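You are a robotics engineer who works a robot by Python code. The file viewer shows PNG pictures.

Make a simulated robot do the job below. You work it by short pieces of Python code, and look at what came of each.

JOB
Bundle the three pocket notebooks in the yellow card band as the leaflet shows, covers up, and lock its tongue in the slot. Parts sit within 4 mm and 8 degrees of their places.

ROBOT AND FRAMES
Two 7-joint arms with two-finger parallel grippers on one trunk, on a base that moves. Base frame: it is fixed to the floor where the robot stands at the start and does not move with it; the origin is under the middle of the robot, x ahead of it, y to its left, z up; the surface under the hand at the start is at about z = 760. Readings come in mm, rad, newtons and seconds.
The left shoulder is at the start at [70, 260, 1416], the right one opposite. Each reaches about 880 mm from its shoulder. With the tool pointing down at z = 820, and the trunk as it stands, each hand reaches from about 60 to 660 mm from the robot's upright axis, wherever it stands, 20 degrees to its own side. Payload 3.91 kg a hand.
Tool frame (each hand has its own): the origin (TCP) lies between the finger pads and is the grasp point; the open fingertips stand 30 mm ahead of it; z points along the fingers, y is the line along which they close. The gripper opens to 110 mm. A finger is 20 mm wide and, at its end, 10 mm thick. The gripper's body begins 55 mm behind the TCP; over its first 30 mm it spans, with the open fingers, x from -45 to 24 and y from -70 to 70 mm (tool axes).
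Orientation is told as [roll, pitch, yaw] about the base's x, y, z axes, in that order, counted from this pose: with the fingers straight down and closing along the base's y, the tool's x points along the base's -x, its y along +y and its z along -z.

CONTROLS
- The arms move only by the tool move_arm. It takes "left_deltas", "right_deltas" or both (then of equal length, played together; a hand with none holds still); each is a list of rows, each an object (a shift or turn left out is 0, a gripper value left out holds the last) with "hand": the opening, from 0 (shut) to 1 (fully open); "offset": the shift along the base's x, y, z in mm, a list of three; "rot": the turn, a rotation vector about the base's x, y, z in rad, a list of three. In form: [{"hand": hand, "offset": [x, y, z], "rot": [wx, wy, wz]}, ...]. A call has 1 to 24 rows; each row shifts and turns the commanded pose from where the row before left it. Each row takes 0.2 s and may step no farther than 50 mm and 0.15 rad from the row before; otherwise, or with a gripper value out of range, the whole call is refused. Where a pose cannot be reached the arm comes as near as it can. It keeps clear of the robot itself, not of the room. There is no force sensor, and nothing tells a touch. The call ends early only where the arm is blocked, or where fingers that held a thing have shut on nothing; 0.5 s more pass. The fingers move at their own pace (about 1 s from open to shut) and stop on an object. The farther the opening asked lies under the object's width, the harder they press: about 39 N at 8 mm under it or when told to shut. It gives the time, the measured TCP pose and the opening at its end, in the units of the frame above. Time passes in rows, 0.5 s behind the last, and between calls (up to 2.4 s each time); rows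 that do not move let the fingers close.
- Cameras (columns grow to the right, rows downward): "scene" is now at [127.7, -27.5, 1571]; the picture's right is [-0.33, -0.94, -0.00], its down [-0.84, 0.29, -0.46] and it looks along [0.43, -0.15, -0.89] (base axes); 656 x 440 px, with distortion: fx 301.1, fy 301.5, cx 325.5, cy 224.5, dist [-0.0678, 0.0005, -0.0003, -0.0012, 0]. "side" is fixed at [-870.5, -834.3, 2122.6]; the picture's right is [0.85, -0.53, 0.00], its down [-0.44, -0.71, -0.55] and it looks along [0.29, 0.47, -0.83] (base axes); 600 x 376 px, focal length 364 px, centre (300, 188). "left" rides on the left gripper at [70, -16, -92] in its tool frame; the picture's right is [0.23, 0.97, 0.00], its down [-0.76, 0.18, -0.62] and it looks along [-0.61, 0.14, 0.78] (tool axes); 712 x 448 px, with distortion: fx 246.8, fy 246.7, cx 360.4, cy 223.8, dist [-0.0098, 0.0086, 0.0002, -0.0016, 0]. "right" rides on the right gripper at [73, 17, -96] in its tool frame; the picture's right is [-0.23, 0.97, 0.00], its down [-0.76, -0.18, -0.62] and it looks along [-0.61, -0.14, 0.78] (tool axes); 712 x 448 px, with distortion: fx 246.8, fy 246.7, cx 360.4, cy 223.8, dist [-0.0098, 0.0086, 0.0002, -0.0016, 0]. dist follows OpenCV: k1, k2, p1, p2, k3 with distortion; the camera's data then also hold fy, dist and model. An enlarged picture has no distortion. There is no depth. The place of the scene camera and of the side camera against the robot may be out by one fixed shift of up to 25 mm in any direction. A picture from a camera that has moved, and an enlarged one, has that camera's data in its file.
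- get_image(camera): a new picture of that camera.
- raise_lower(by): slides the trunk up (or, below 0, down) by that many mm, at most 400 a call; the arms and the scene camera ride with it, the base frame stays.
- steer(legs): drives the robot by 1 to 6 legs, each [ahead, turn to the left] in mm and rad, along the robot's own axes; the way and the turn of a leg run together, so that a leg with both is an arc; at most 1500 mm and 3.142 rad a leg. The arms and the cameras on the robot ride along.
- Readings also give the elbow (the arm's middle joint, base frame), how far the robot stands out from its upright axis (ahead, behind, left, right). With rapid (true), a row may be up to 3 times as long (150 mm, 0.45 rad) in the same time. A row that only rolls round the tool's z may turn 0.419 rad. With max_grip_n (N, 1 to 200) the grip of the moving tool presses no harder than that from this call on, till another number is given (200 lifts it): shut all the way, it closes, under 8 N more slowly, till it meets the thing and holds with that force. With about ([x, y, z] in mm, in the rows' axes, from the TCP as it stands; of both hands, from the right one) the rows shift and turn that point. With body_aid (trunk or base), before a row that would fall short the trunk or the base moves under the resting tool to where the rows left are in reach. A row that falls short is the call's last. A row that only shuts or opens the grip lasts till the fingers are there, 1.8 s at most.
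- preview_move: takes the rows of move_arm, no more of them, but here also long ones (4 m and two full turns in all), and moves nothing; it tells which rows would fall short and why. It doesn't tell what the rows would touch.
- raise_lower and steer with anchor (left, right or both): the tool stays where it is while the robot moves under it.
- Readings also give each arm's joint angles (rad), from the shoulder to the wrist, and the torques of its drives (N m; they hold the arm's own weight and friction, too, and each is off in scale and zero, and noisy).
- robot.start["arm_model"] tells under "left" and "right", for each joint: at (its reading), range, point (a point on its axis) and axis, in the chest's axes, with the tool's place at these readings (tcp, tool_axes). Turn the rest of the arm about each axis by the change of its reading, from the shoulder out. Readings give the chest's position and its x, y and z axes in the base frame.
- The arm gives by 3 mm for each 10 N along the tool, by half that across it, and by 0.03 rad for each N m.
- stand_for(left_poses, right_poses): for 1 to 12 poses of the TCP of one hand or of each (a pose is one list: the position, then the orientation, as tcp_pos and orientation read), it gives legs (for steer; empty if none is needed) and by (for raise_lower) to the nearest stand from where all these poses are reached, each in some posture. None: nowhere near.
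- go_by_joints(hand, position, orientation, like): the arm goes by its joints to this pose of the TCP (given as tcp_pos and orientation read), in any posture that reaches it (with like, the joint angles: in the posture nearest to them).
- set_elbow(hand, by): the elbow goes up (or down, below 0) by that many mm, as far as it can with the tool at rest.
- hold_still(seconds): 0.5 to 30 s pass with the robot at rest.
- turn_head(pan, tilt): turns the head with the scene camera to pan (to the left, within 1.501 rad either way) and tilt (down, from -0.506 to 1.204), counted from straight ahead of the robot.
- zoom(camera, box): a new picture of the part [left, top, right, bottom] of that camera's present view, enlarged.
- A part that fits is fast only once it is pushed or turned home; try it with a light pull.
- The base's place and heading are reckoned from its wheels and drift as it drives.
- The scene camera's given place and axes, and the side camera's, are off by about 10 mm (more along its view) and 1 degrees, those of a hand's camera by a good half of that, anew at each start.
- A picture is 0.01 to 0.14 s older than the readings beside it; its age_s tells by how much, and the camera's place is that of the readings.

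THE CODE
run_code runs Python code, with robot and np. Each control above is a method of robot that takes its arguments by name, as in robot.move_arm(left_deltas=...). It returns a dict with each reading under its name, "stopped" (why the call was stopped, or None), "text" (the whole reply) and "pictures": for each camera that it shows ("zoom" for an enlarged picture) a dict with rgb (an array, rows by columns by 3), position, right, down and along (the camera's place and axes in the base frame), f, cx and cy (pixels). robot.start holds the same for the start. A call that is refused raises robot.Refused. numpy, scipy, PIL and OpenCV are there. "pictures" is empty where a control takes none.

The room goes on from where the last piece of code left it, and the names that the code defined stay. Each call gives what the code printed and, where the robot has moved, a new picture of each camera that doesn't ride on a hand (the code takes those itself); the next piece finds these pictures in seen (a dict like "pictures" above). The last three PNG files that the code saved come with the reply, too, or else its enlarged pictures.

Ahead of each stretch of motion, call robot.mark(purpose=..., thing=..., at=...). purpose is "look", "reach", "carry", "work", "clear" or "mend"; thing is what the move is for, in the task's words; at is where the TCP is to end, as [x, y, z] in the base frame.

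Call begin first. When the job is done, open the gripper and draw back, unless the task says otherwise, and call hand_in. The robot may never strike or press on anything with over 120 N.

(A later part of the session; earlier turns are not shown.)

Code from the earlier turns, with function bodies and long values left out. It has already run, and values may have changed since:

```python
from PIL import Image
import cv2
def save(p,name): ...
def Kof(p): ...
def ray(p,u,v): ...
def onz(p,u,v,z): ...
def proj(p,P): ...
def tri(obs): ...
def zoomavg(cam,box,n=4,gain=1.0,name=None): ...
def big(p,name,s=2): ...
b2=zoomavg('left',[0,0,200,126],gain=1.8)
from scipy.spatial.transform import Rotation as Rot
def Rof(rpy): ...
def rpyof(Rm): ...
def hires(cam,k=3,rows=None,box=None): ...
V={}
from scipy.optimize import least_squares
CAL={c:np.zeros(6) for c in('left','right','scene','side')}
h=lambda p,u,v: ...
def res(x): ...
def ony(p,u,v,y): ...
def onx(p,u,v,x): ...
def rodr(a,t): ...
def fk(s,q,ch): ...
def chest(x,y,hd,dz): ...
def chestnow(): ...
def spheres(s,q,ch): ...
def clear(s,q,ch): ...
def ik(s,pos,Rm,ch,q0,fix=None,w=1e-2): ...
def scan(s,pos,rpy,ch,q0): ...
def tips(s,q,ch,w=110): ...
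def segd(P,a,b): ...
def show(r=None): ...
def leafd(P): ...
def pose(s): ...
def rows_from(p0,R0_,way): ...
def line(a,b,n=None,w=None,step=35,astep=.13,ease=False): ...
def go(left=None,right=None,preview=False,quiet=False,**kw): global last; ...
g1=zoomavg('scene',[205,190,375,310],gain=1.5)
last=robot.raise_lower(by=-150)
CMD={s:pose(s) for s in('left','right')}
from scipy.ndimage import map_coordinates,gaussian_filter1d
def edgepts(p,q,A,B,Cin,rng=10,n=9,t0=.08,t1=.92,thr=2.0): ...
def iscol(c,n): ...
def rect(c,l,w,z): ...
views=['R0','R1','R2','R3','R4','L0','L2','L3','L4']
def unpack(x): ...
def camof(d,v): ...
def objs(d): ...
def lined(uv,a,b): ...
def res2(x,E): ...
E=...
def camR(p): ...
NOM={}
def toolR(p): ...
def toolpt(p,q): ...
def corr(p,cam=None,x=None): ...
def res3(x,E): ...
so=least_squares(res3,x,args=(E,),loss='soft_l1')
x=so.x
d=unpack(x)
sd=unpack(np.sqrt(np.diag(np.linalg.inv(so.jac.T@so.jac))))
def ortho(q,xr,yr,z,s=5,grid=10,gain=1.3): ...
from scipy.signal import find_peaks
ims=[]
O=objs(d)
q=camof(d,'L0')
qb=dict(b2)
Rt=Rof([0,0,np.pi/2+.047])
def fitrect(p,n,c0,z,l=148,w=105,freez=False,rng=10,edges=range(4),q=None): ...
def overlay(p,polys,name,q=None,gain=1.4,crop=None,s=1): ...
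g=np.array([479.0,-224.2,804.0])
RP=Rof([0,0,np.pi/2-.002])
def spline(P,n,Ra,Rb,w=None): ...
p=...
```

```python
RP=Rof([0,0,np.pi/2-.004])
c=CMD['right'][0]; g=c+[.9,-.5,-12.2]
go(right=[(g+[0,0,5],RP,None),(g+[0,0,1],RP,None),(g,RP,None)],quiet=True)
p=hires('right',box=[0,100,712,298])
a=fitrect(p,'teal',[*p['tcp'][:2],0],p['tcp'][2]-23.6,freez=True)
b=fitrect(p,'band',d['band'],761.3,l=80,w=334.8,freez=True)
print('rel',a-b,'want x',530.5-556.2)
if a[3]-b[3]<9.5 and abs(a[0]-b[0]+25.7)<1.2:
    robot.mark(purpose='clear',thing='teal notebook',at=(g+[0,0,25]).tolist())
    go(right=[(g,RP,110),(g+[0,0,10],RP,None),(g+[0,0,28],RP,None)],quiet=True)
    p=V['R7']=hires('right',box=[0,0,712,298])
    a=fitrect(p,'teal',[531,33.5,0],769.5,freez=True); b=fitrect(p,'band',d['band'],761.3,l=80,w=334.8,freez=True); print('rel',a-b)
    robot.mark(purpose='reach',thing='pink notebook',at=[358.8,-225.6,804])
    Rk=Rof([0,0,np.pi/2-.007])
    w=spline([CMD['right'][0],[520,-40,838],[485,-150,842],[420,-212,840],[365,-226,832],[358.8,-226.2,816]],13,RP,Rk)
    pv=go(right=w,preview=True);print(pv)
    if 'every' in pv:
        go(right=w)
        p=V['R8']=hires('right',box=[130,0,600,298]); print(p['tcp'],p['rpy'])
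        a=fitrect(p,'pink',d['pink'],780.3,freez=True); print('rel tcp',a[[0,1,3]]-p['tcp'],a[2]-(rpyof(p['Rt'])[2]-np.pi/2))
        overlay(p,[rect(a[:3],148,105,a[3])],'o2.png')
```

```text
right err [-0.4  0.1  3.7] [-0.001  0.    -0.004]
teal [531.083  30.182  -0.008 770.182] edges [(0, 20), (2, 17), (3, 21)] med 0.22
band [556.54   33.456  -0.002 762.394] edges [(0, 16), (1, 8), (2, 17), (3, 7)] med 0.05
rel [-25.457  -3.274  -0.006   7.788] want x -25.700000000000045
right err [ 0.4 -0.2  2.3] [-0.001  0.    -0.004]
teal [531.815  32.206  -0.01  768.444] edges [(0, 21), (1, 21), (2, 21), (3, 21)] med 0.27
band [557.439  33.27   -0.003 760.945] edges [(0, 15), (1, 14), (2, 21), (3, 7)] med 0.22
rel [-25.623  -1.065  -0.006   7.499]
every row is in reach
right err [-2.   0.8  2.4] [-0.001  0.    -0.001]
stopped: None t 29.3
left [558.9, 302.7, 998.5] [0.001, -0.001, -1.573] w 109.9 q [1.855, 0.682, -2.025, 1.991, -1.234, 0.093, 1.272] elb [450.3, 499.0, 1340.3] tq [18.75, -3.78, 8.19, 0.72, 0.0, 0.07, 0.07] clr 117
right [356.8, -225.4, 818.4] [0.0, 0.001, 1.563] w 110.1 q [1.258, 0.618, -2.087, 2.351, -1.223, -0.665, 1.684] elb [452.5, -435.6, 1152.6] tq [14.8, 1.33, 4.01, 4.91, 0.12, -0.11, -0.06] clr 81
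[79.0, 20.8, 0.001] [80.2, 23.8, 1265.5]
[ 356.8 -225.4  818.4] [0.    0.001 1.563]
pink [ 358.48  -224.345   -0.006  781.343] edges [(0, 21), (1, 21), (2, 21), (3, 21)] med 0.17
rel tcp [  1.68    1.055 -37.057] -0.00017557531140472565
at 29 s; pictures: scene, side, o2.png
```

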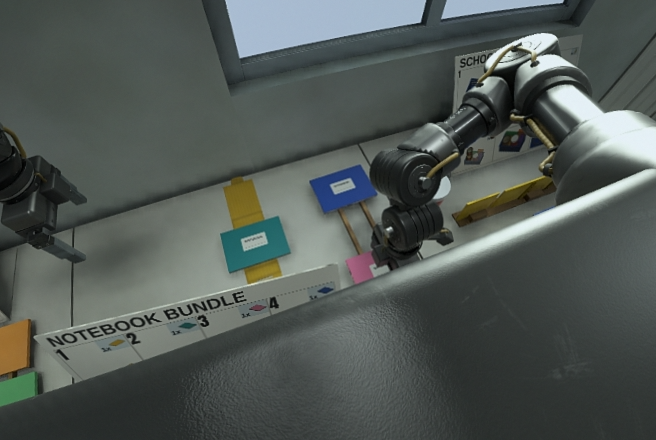

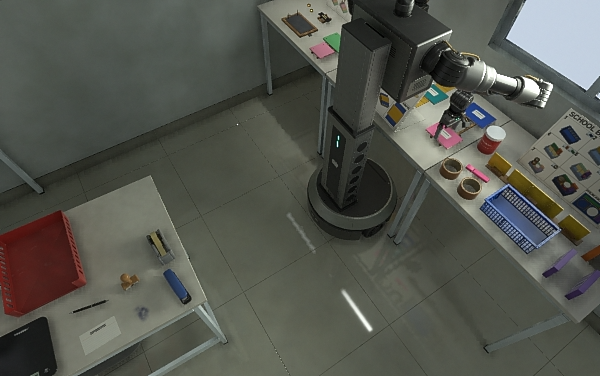

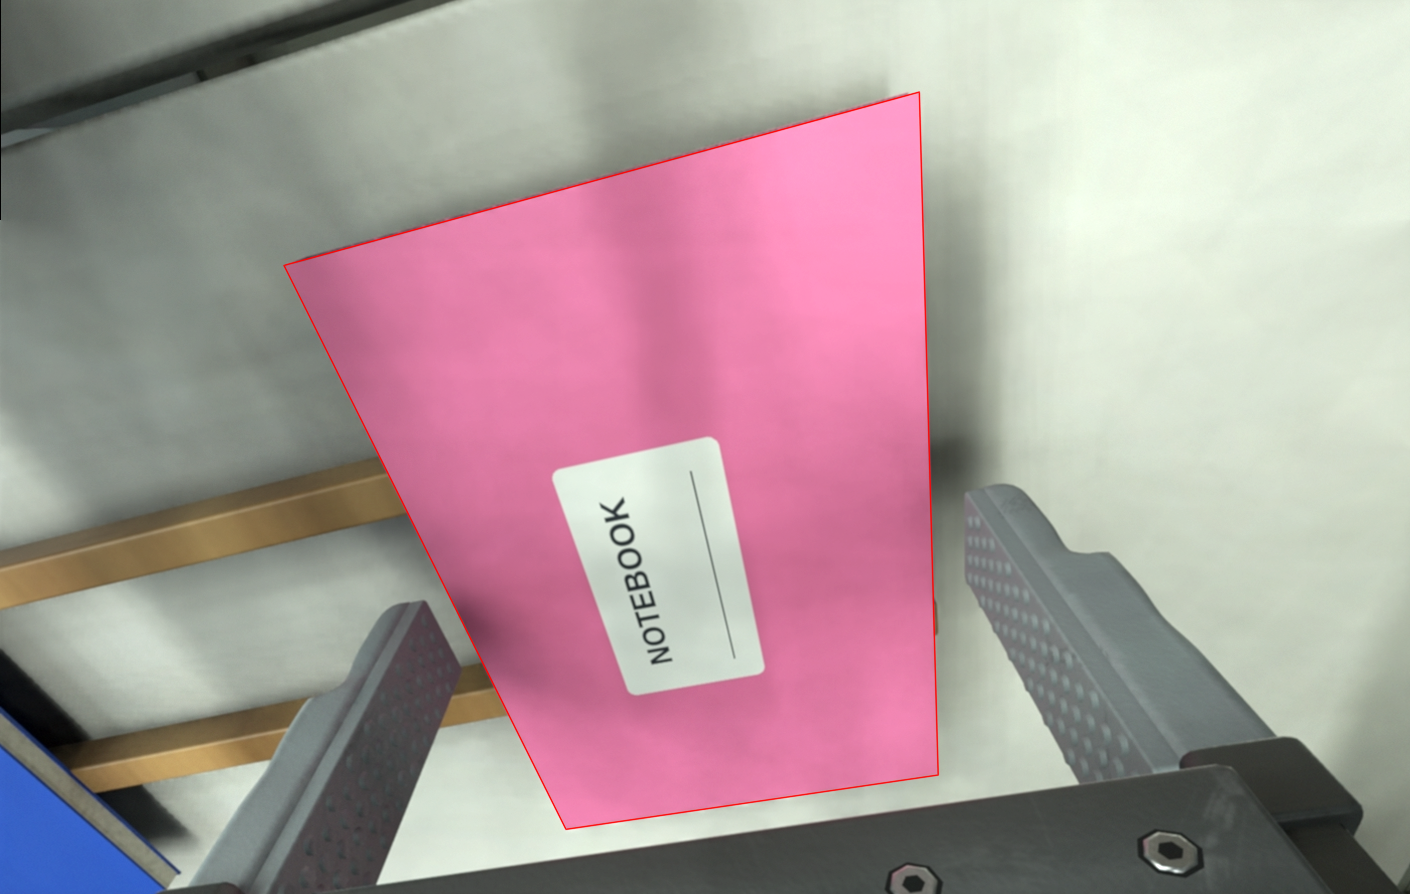

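```python
g=CMD['right'][0]+[1.7,1.0,-13.3]
go(right=[(g+[0,0,9],Rk,None),(g+[0,0,3],Rk,None),(g,Rk,None),(g,Rk,None),(g,Rk,90)],quiet=True)
print(last['right_gripper_width'])
if 101<last['right_gripper_width']<106.5:
    robot.mark(purpose='carry',thing='pink notebook',at=[531,33,801])
    RP=Rof([0,0,np.pi/2-.003])
    go(right=spline([g,g+[2,0,20],[420,-212,840],[490,-150,842],[528,-30,836],[531.5,32.5,807]],14,Rk,RP))
    p=V['R9']=hires('right',box=[0,0,712,298]); print(p['tcp'])
    a=fitrect(p,'pink',[*p['tcp'][:2],0],p['tcp'][2]-23.6,freez=True)
    b=fitrect(p,'band',d['band'],761.3,l=80,w=334.8,freez=True); print('rel',a-b)
    overlay(p,[rect(a[:3],148,105,a[3]),rect(b[:3],80,334.8,b[3])],'o3.png',crop=[300,0,1900,894])
```

```text
right err [-0.6  0.5  2.3] [-0.002  0.001 -0.001]
104.6
right err [0.  0.2 4.2] [-0.002  0.001 -0.005]
stopped: None t 34.2
left [559.0, 303.1, 998.4] [0.001, -0.003, -1.573] w 109.9 q [1.855, 0.682, -2.025, 1.991, -1.232, 0.093, 1.272] elb [450.3, 499.0, 1340.3] tq [19.14, -2.53, 8.25, 0.24, 0.09, 0.04, 0.09] clr 117
right [531.5, 32.7, 811.2] [0.001, 0.002, 1.563] w 104.5 q [1.326, -0.068, -1.916, 1.405, -1.208, -0.185, 1.485] elb [512.1, -182.2, 1162.1] tq [21.22, -1.97, 6.84, 1.36, 0.23, -0.06, -0.14] clr 129
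[79.0, 20.8, 0.001] [80.3, 24.3, 1265.6]
[531.5  32.7 811.2]
pink [531.544  32.873  -0.006 788.401] edges [(0, 21), (1, 21), (2, 21)] med 0.19
band [557.382  32.859  -0.002 761.774] edges [(0, 16), (1, 13), (2, 21), (3, 7)] med 0.11
rel [-25.838   0.014  -0.004  26.627]
at 34 s; pictures: scene, side, o3.png
```

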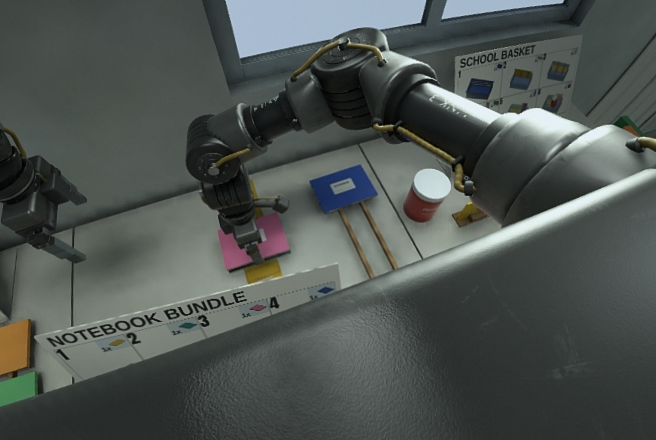

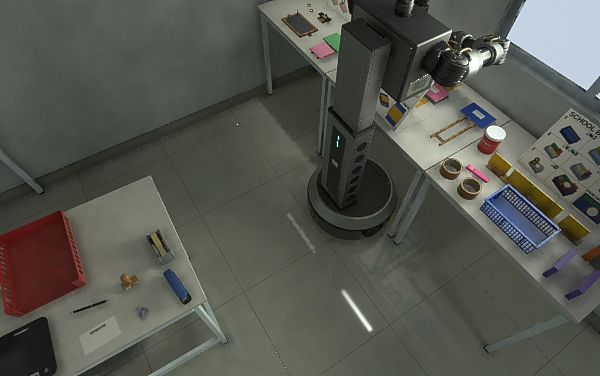

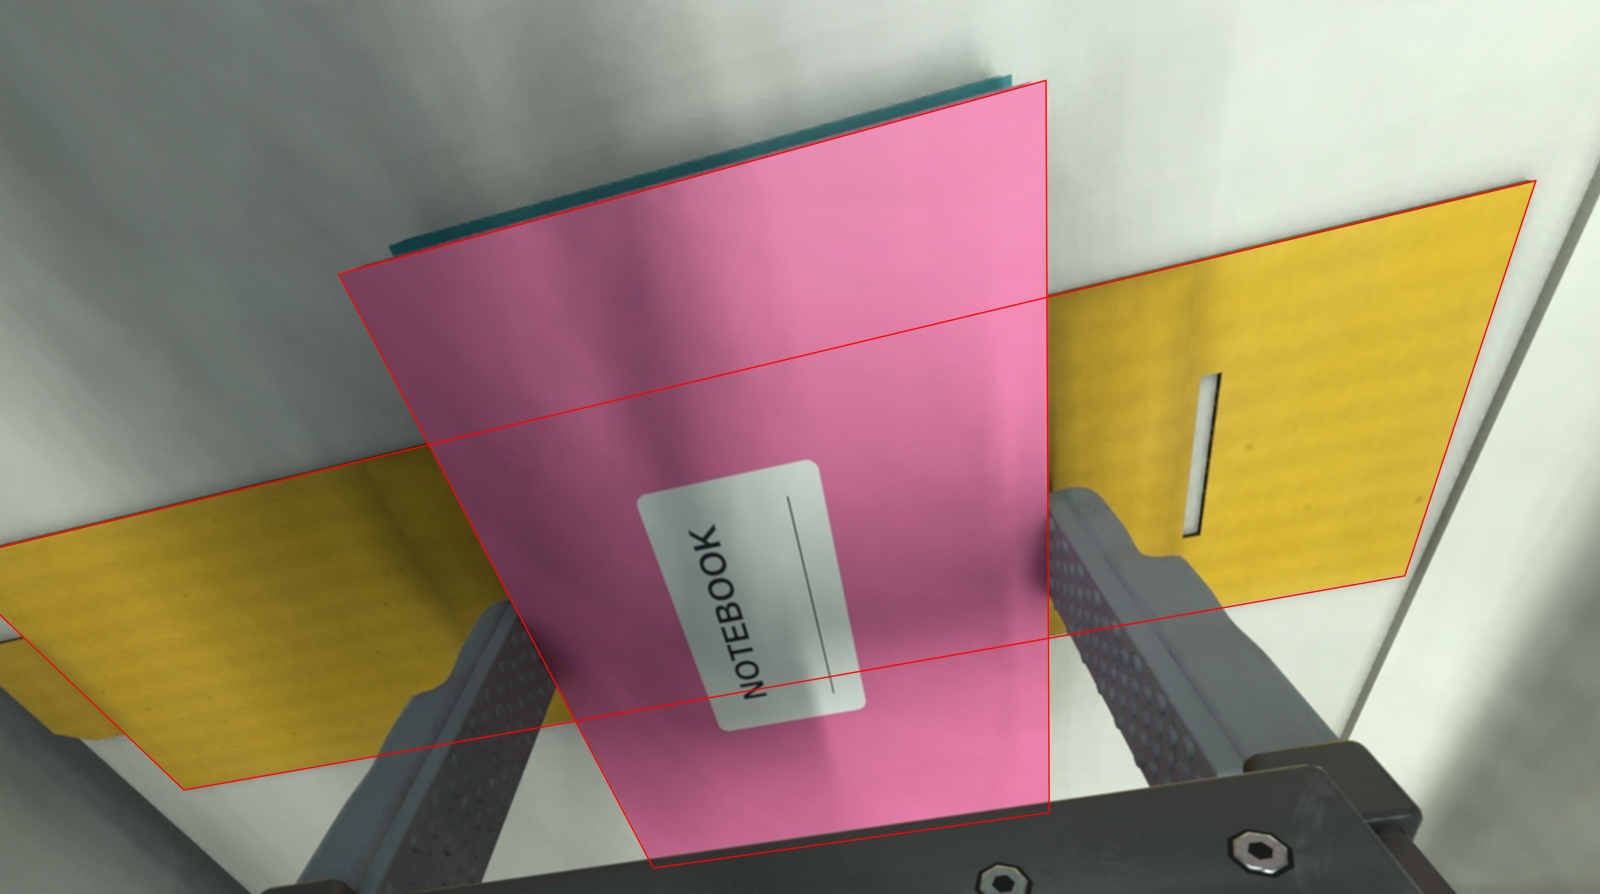

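```python
RP=Rof([0,0,np.pi/2+.001])
g=CMD['right'][0]+[.2,0,-10.7]
go(right=[(g+[0,0,4],RP,None),(g+[0,0,1],RP,None),(g,RP,None)],quiet=True)
p=hires('right',box=[0,0,712,298])
a=fitrect(p,'pink',[*p['tcp'][:2],0],p['tcp'][2]-23,freez=True)
b=fitrect(p,'band',d['band'],761.3,l=80,w=334.8,freez=True); print('rel',a-b)
if a[3]-b[3]<17.3 and abs(a[0]-b[0]+25.7)<1.0 and abs(a[1]-b[1])<1.6:
    robot.mark(purpose='clear',thing='pink notebook',at=(g+[0,0,25]).tolist())
    go(right=[(g,RP,110),(g+[0,0,10],RP,None),(g+[0,0,26],RP,None)],quiet=True)
    p=V['R10']=hires('right',box=[0,0,712,298])
    a=fitrect(p,'pink',[531,33.5,0],777.5,freez=True); b=fitrect(p,'band',d['band'],761.3,l=80,w=334.8,freez=True); print('rel',a-b)
    robot.mark(purpose='reach',thing='blue notebook',at=[599,-222.7,804])
    Rk=Rof([0,0,np.pi/2+.031])
    w=spline([CMD['right'][0],[545,-30,836],[590,-190,834],[599.5,-223,814]],10,RP,Rk)
    pv=go(right=w,preview=True);print(pv)
    if 'every' in pv:
        go(right=w)
        p=V['R11']=hires('right',box=[130,0,600,298]); print(p['tcp'],p['rpy'])
        a=fitrect(p,'blue',d['blue'],780.3,freez=True); print('rel tcp',a[[0,1,3]]-p['tcp'],a[2]-(rpyof(p['Rt'])[2]-np.pi/2))
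        overlay(p,[rect(a[:3],148,105,a[3])],'o4.png')
```

```text
right err [-0.6  0.2  3.1] [-0.003 -0.     0.004]
pink [531.135  32.858   0.005 776.651] edges [(0, 21), (1, 21), (2, 21)] med 0.15
band [556.861  33.817   0.    761.154] edges [(0, 15), (1, 13), (2, 21), (3, 7)] med 0.23
rel [-25.725  -0.958   0.005  15.497]
right err [-1.9  0.1  1.2] [-0.001 -0.     0.004]
pink [529.76   32.65    0.005 776.481] edges [(0, 21), (1, 21), (2, 21), (3, 21)] med 0.28
band [555.121  33.67    0.001 761.023] edges [(0, 15), (1, 13), (2, 21), (3, 7)] med 0.21
rel [-25.361  -1.02    0.005  15.458]
every row is in reach
right err [0.7 0.4 0.6] [-0.     0.004 -0.002]
stopped: None t 38.9
left [558.8, 302.9, 998.5] [0.001, -0.003, -1.573] w 109.9 q [1.859, 0.684, -2.023, 1.993, -1.236, 0.096, 1.274] elb [452.4, 501.9, 1342.5] tq [18.91, -3.73, 7.74, 0.9, 0.05, 0.09, 0.18] clr 116
right [600.2, -222.6, 814.6] [0.004, 0.0, 1.6] w 110.0 q [1.417, 0.496, -2.002, 1.534, -1.063, -0.113, 1.005] elb [490.1, -391.5, 1197.1] tq [22.12, 0.23, 6.58, 1.25, 0.1, -0.14, -0.03] clr 241
[79.0, 20.8, 0.001] [79.5, 23.3, 1263.9]
[ 600.2 -222.6  814.6] [0.004 0.    1.6  ]
blue [ 599.671 -222.32     0.029  781.054] edges [(0, 21), (1, 21), (2, 21), (3, 21)] med 0.17
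rel tcp [ -0.529   0.28  -33.546] -0.0020168062527108448
at 39 s; pictures: scene, side, o4.png
```

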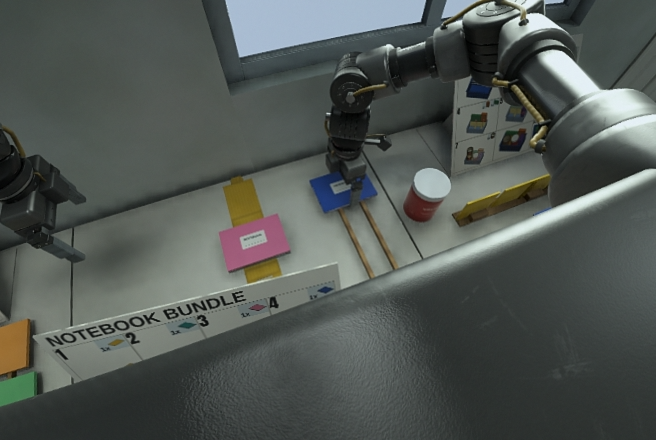

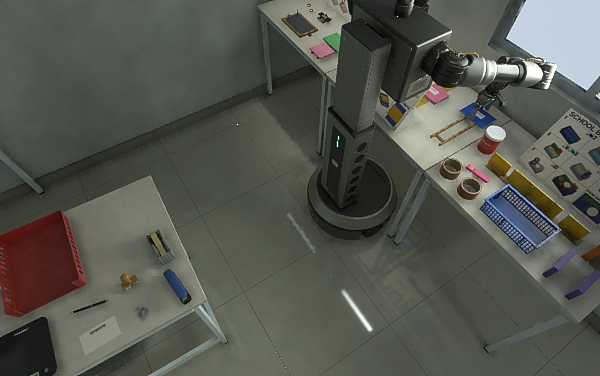

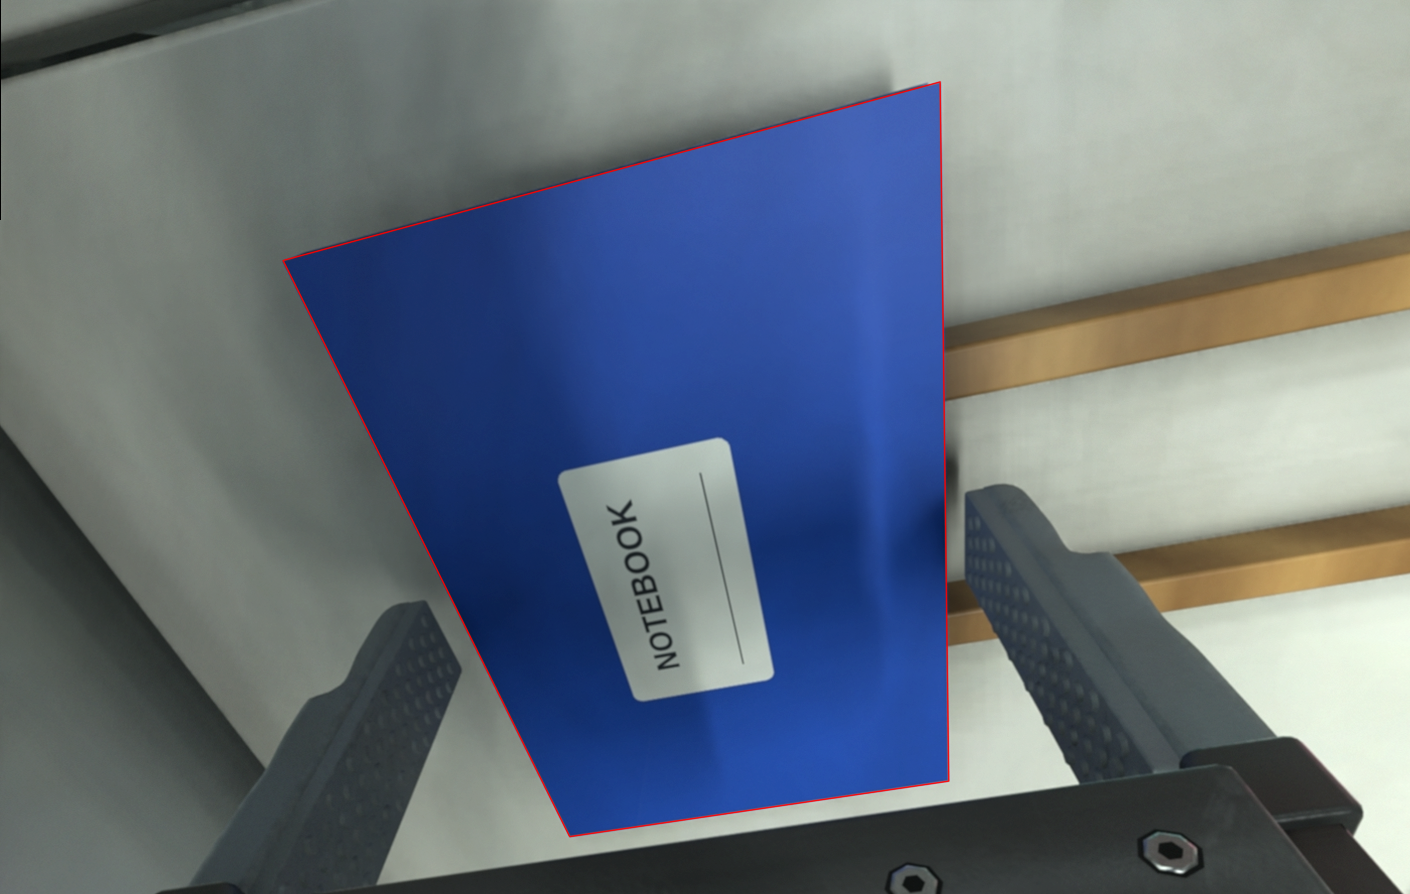

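```python
g=CMD['right'][0]+[-.5,.3,-10]
go(right=[(g+[0,0,4],Rk,None),(g,Rk,None),(g,Rk,None),(g,Rk,90)],quiet=True)
print(last['right_gripper_width'])
if 101<last['right_gripper_width']<106.5:
    robot.mark(purpose='carry',thing='blue notebook',at=[531,33,809])
    RP=Rof([0,0,np.pi/2-.001])
    go(right=spline([g,g+[-1,1,20],[585,-170,844],[540,-30,846],[531.5,32.8,817]],11,Rk,RP),quiet=True)
    p=V['R12']=hires('right',box=[0,0,712,298]); print(p['tcp'])
    a=fitrect(p,'blue',[*p['tcp'][:2],0],p['tcp'][2]-23.3,freez=True)
    b=fitrect(p,'band',d['band'],761.3,l=80,w=334.8,freez=True); print('rel',a-b)
    overlay(p,[rect(a[:3],148,105,a[3]),rect(b[:3],80,334.8,b[3])],'o5.png',crop=[300,0,1900,894])
```

```text
right err [1.2 1.1 1.7] [-0.     0.004 -0.002]
104.4
right err [-0.1 -1.   2.9] [0.006 0.003 0.004]
[531.4  31.8 819.9]
blue [531.467  31.413   0.001 796.106] edges [(0, 21), (1, 21), (2, 21), (3, 21)] med 0.56
band [557.6    32.968  -0.001 761.296] edges [(0, 15), (1, 13), (2, 21), (3, 6)] med 0.15
rel [-26.133  -1.555   0.002  34.81 ]
at 43 s; pictures: scene, side, o5.png
```

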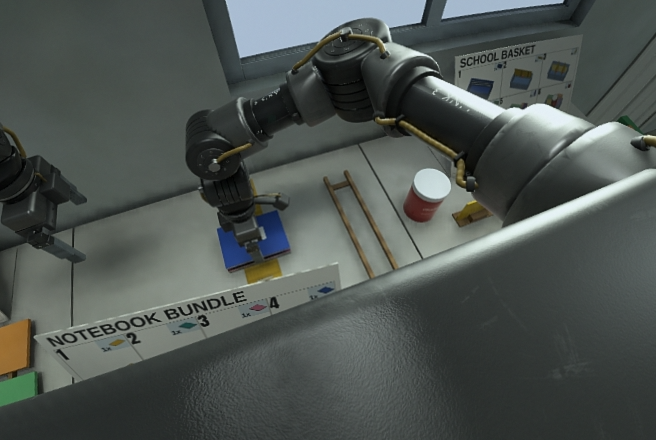

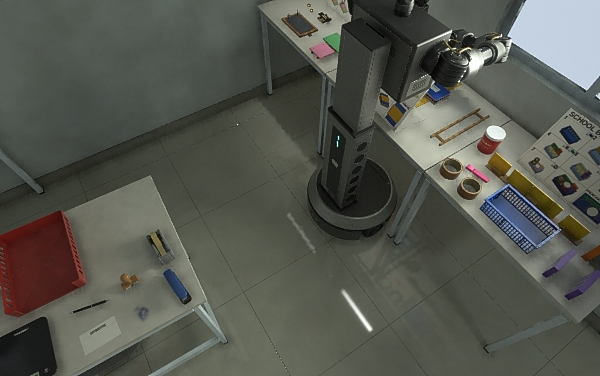

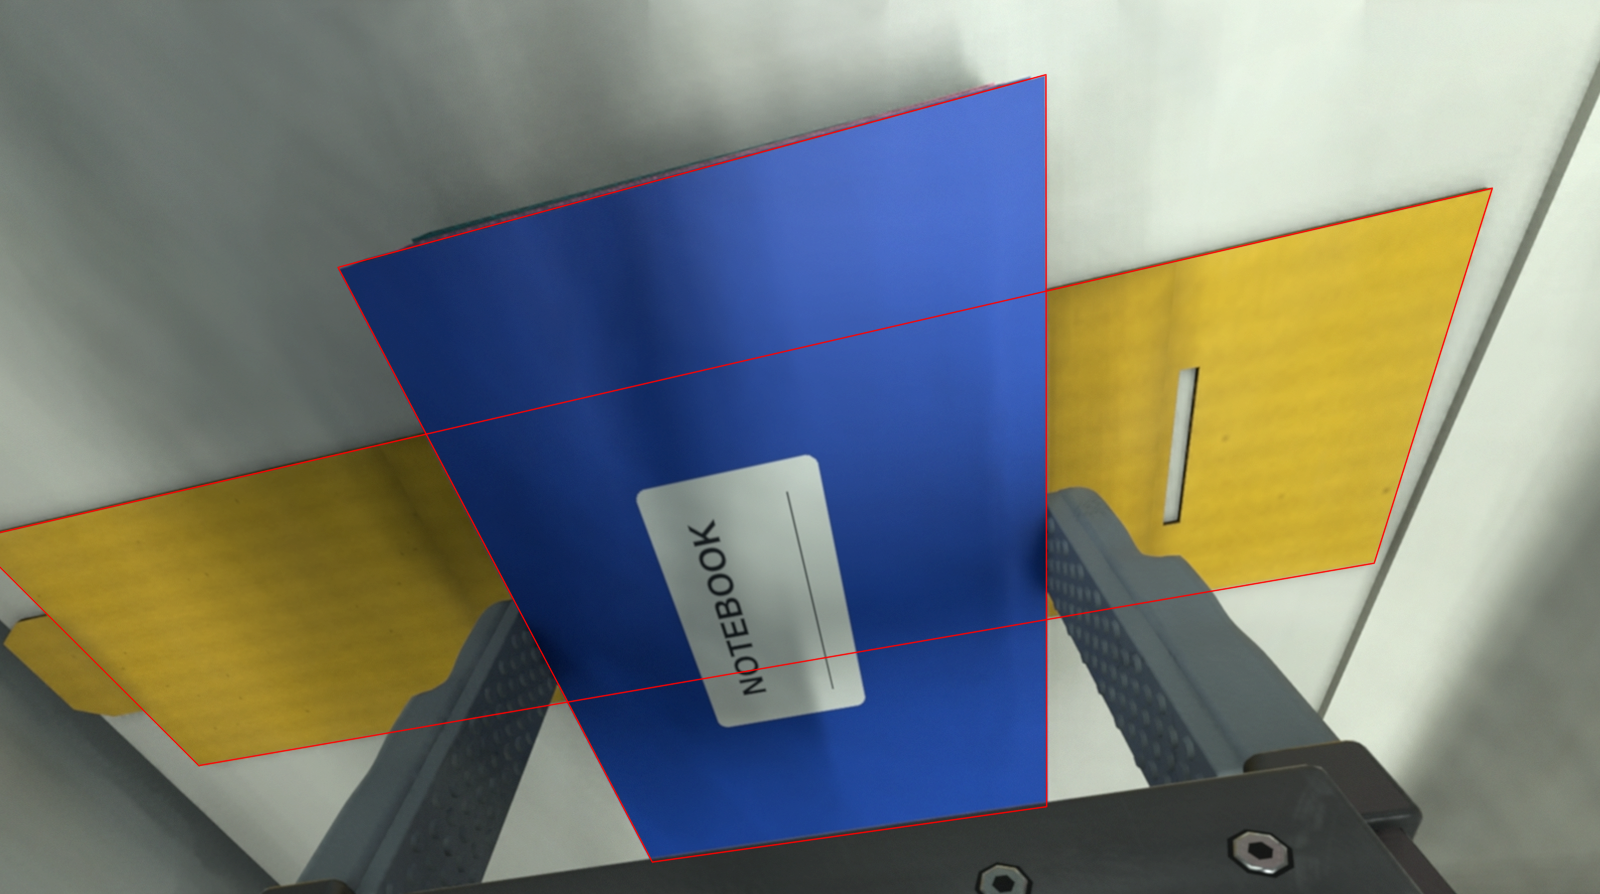

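```python
RP=Rof([-.003,-.001,np.pi/2-.003])
g=CMD['right'][0]+[.6,1.4,-11.2]
go(right=[(g+[0,0,4],RP,None),(g+[0,0,1],RP,None),(g,RP,None)],quiet=True)
p=hires('right',box=[0,0,712,298])
a=fitrect(p,'blue',[*p['tcp'][:2],0],p['tcp'][2]-23.6,freez=True,edges=[0,1,2])
b=fitrect(p,'band',d['band'],761.3,l=80,w=334.8,freez=True); print('rel',a-b)
if a[3]-b[3]<25 and abs(a[0]-b[0]+25.7)<1.0 and abs(a[1]-b[1])<1.6:
    robot.mark(purpose='clear',thing='blue notebook',at=(g+[0,0,25]).tolist())
    go(right=[(g,RP,110),(g+[0,0,10],RP,None),(g+[0,0,26],RP,None)])
    p=V['R13']=hires('right',box=[0,0,712,298])
    a=fitrect(p,'blue',[531,33.5,0],785,freez=True); b=fitrect(p,'band',d['band'],761.3,l=80,w=334.8,freez=True); print('rel',a-b)
def look(cam,P,k=6,n=3,gain=1.5,name=None):
    W,H=(712,448) if cam in('left','right') else ((656,440) if cam=='scene' else (600,376))
    g0=robot.get_image(camera=cam)['pictures'][cam]; g0['cam']=cam
    u,v=proj(corr(g0),P)[0]; w,h_=W/k,H/k; x=int(np.clip(u-w/2,0,W-w)); y=int(np.clip(v-h_/2,0,H-h_))
    z=zoomavg(cam,[x,y,int(x+w),int(y+h_)],n=n,gain=gain); z['cam']=cam
    z['rgb']=cv2.resize(z['rgb'],None,fx=2,fy=2,interpolation=cv2.INTER_CUBIC); z['f']*=2; z['cx']=z['cx']*2+.5; z['cy']=z['cy']*2+.5
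    if cam in('left','right'): z['tcp']=np.array(last[cam+'_tcp_pos'],float); z['rpy']=np.array(last[cam+'_orientation'],float)
    if name: save(z,name)
    return corr(z)
z1=look('right',[439,50,761],name='z1.png')
```

```text
right err [0.4 0.4 3. ] [0.004 0.007 0.006]
blue [532.48   34.238   0.001 785.162] edges [(0, 21), (1, 21), (2, 21)] med 0.24
band [557.746  34.251  -0.002 761.366] edges [(0, 15), (1, 13), (2, 21), (3, 7)] med 0.22
rel [-25.265  -0.013   0.003  23.795]
right err [-1.1 -0.6  3.2] [ 0.002  0.007 -0.001]
stopped: None t 45.0
left [558.8, 302.9, 998.5] [0.001, -0.003, -1.573] w 109.9 q [1.857, 0.682, -2.025, 1.991, -1.234, 0.093, 1.272] elb [451.8, 499.3, 1337.9] tq [19.25, -3.42, 8.05, 0.44, 0.14, 0.2, 0.21] clr 116
right [531.0, 33.6, 835.0] [0.004, -0.003, 1.567] w 110.3 q [1.374, -0.059, -1.899, 1.459, -1.232, -0.159, 1.527] elb [518.1, -184.8, 1179.6] tq [21.03, -2.3, 6.53, 1.02, 0.05, 0.01, -0.09] clr 127
[79.0, 20.8, 0.001] [78.8, 23.2, 1265.1]
blue [531.037  33.544  -0.004 786.382] edges [(0, 21), (1, 21), (2, 21), (3, 21)] med 0.24
band [555.871  33.333  -0.001 762.989] edges [(0, 16), (1, 13), (2, 21), (3, 7)] med 0.21
rel [-24.834   0.211  -0.003  23.393]
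at 45 s; pictures: scene, side, z1.png
```

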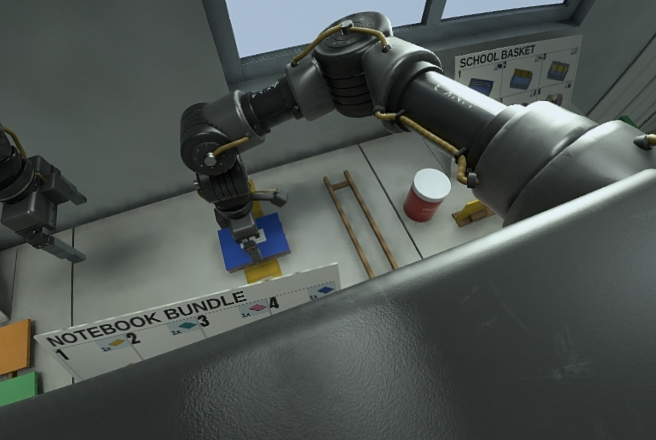

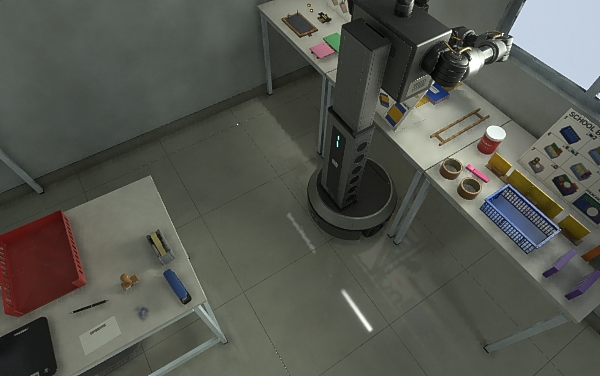

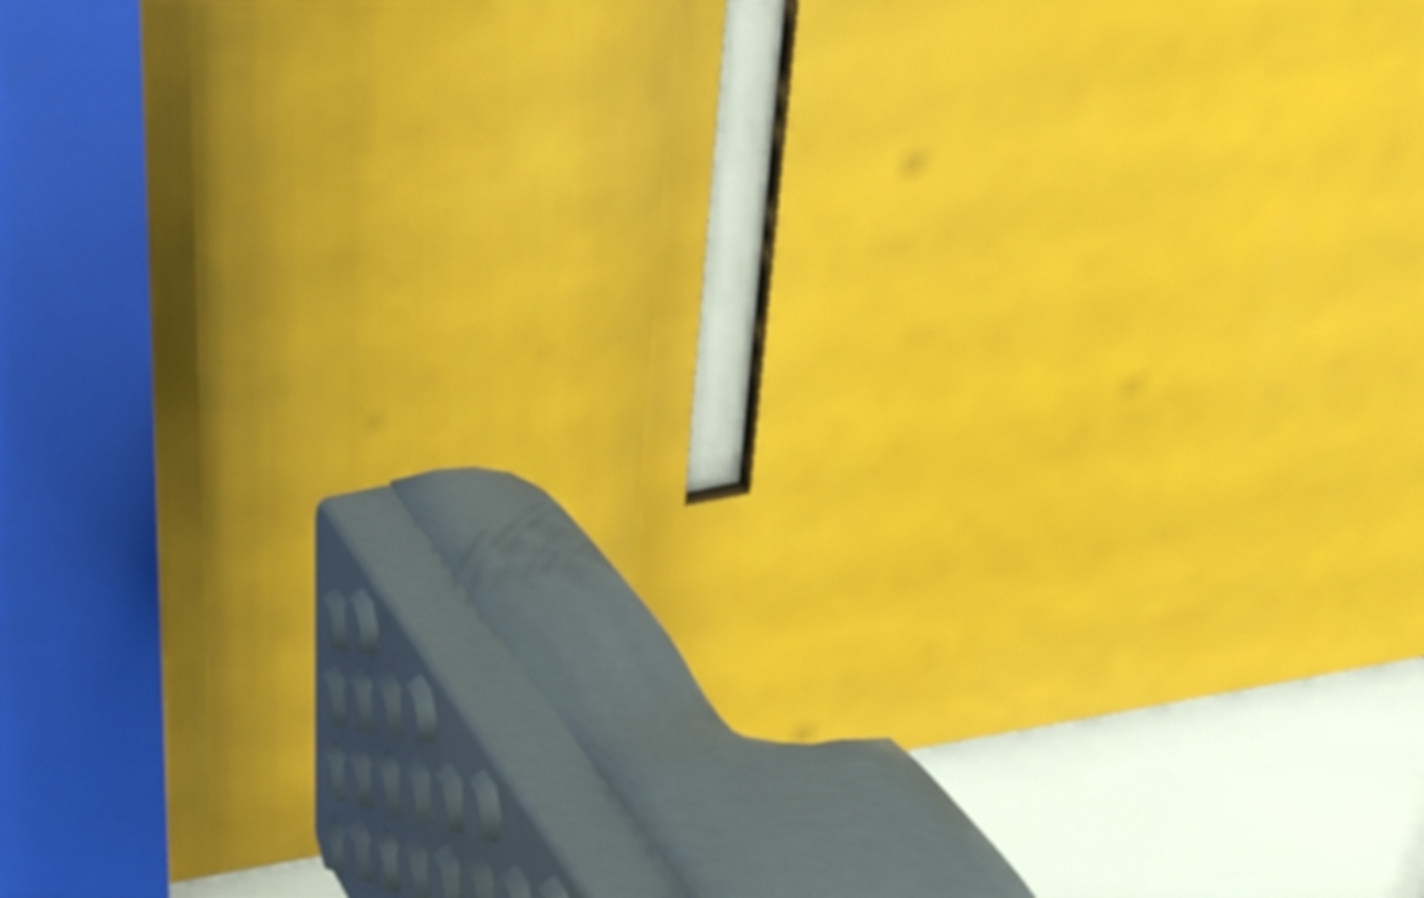

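```python
def Ry(deg): return rodr([0,1,0],np.radians(deg))
def Rx(deg): return rodr([1,0,0],np.radians(deg))
CMD['right']=(CMD['right'][0]+[-.3,0,2.3],CMD['right'][1])
CMD['left']=(np.array([559.2,303,998.8]),pose('left')[1])
RF=Rof([0,0,np.pi-.001])
ks=np.arange(1,12)/11; rv=Rot.from_matrix(RF@CMD['right'][1].T).as_rotvec(); c=CMD['right'][0]
wr=[(c+np.array([(420-c[0])*k,0,-12*k**3]),Rot.from_rotvec(rv*k).as_matrix()@CMD['right'][1],94) for k in ks]
wr+=[([412,33.5,810],RF,None),([410,33.5,799],RF,None),([410,33.5,795.5],RF,None)]
RLo=Rx(-25)@Rof([0,0,-np.pi/2])
print('left tool z',RLo[:,2])
wl=spline([CMD['left'][0],[550,260,950],[540,215,900]],14,CMD['left'][1],RLo)
def sim(left=None,right=None,verbose=False):
    ch=chestnow(); q={s:np.array(last[s+'_joint angles']) for s in('left','right')}; W={'left':left or [],'right':right or []}; out=[]
    for i in range(max(len(w) for w in W.values())):
        es=[]
        for s in q:
            e=0
            if i<len(W[s]): q[s],e=ik(s,np.array(W[s][i][0],float),W[s][i][1],ch,q[s])
            es.append(e)
        A,B=spheres('left',q['left'],ch),spheres('right',q['right'],ch)
        dd=(np.linalg.norm(A[:,None,:3]-B[None,:,:3],axis=2)-A[:,None,3]-B[None,:,3])
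        out.append([*es,clear('left',q['left'],ch),clear('right',q['right'],ch),dd.min(),759-max((A[:,0]+A[:,3]).max(),(B[:,0]+B[:,3]).max()),min((A[:,2]-A[:,3]).min(),(B[:,2]-B[:,3]).min())])
        if verbose: print(i,np.round(out[-1]),q['left'].round(2),q['right'].round(2),np.unravel_index(dd.argmin(),dd.shape))
    out=np.array(out); print('ikerr',out[:,:2].max(0).round(1),'leafL,leafR,arms,wall,zmin',out[:,2:].min(0).round())
    return out
o=sim(wl,wr); pv=go(wl,wr,preview=True); print(pv)
q=corr(V['R3']); print('gusset foot',onz(q,1329,650,762))
```

```text
left tool z [ 0.    -0.423 -0.906]
ikerr [0. 0.] leafL,leafR,arms,wall,zmin [ 95.  13. 125. 118. 842.]
every row is in reach
gusset foot [365.802  -8.297 762.   ]
at 45 s; pictures: scene, side
```

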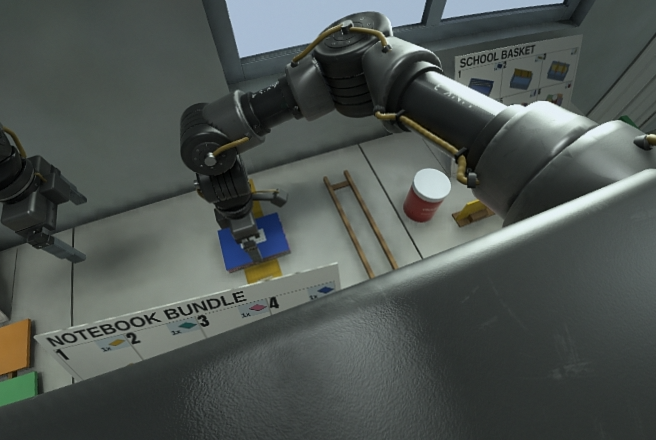

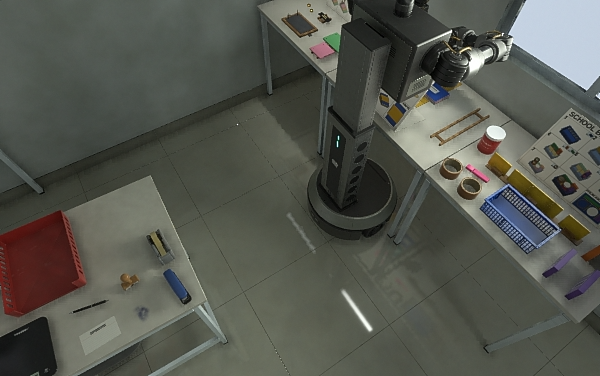

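```python
wr=[(c+np.array([(432-c[0])*k,0,-12*k**3]),Rot.from_rotvec(rv*k).as_matrix()@CMD['right'][1],94) for k in ks]
wr+=[([424,33.5,810],RF,None),([422,33.5,799],RF,None),([422,33.5,795],RF,None)]
robot.mark(purpose='reach',thing='slotted end of the yellow card band',at=[422,33.5,790])
go(wl,wr)
p=V['R14']=hires('right',box=[130,0,600,298]); print(p['tcp'],rpyof(toolR(p)))
b=fitrect(p,'band',[429.8,33.5,0],761.3,l=80,w=82,freez=True,edges=[1,2,3]); print(b[[0,1,3]]-p['tcp'])
overlay(p,[rect(b[:3],80,82,b[3])],'o6.png')
z1=look('left',[450,60,780],k=4,name='z2.png')
z1=look('scene',[390,30,1000],k=4,name='z3.png')
```

```text
left err [2.1 0.7 0.6] [ 0.004 -0.    -0.002]
right err [ 1.   0.4 -0.2] [-0.    -0.003  0.002]
stopped: None t 48.2
left [542.1, 215.7, 900.6] [0.0, -0.432, -1.573] w 109.9 q [1.506, 0.75, -1.95, 1.946, -0.794, -0.016, 1.126] elb [444.6, 519.9, 1231.8] tq [17.93, -1.23, 8.99, 2.15, 0.91, 0.32, 0.16] clr 98
right [423.0, 33.9, 794.8] [0.0, 0.003, -3.141] w 94.0 q [1.36, -0.152, -2.128, 1.745, -1.086, -0.297, 0.309] elb [507.0, -153.2, 1169.2] tq [18.7, -2.65, 6.11, 2.08, 0.2, -0.11, -0.01] clr 28
[79.0, 20.8, 0.001] [78.9, 23.4, 1265.2]
[423.   33.9 794.8] [-0.     0.003 -3.14 ]
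band [431.046  34.534  -0.003 761.632] edges [(1, 21), (2, 21), (3, 21)] med 0.23
[  8.046   0.634 -33.168]
at 48 s; pictures: scene, side, o6.png, z2.png, z3.png
```

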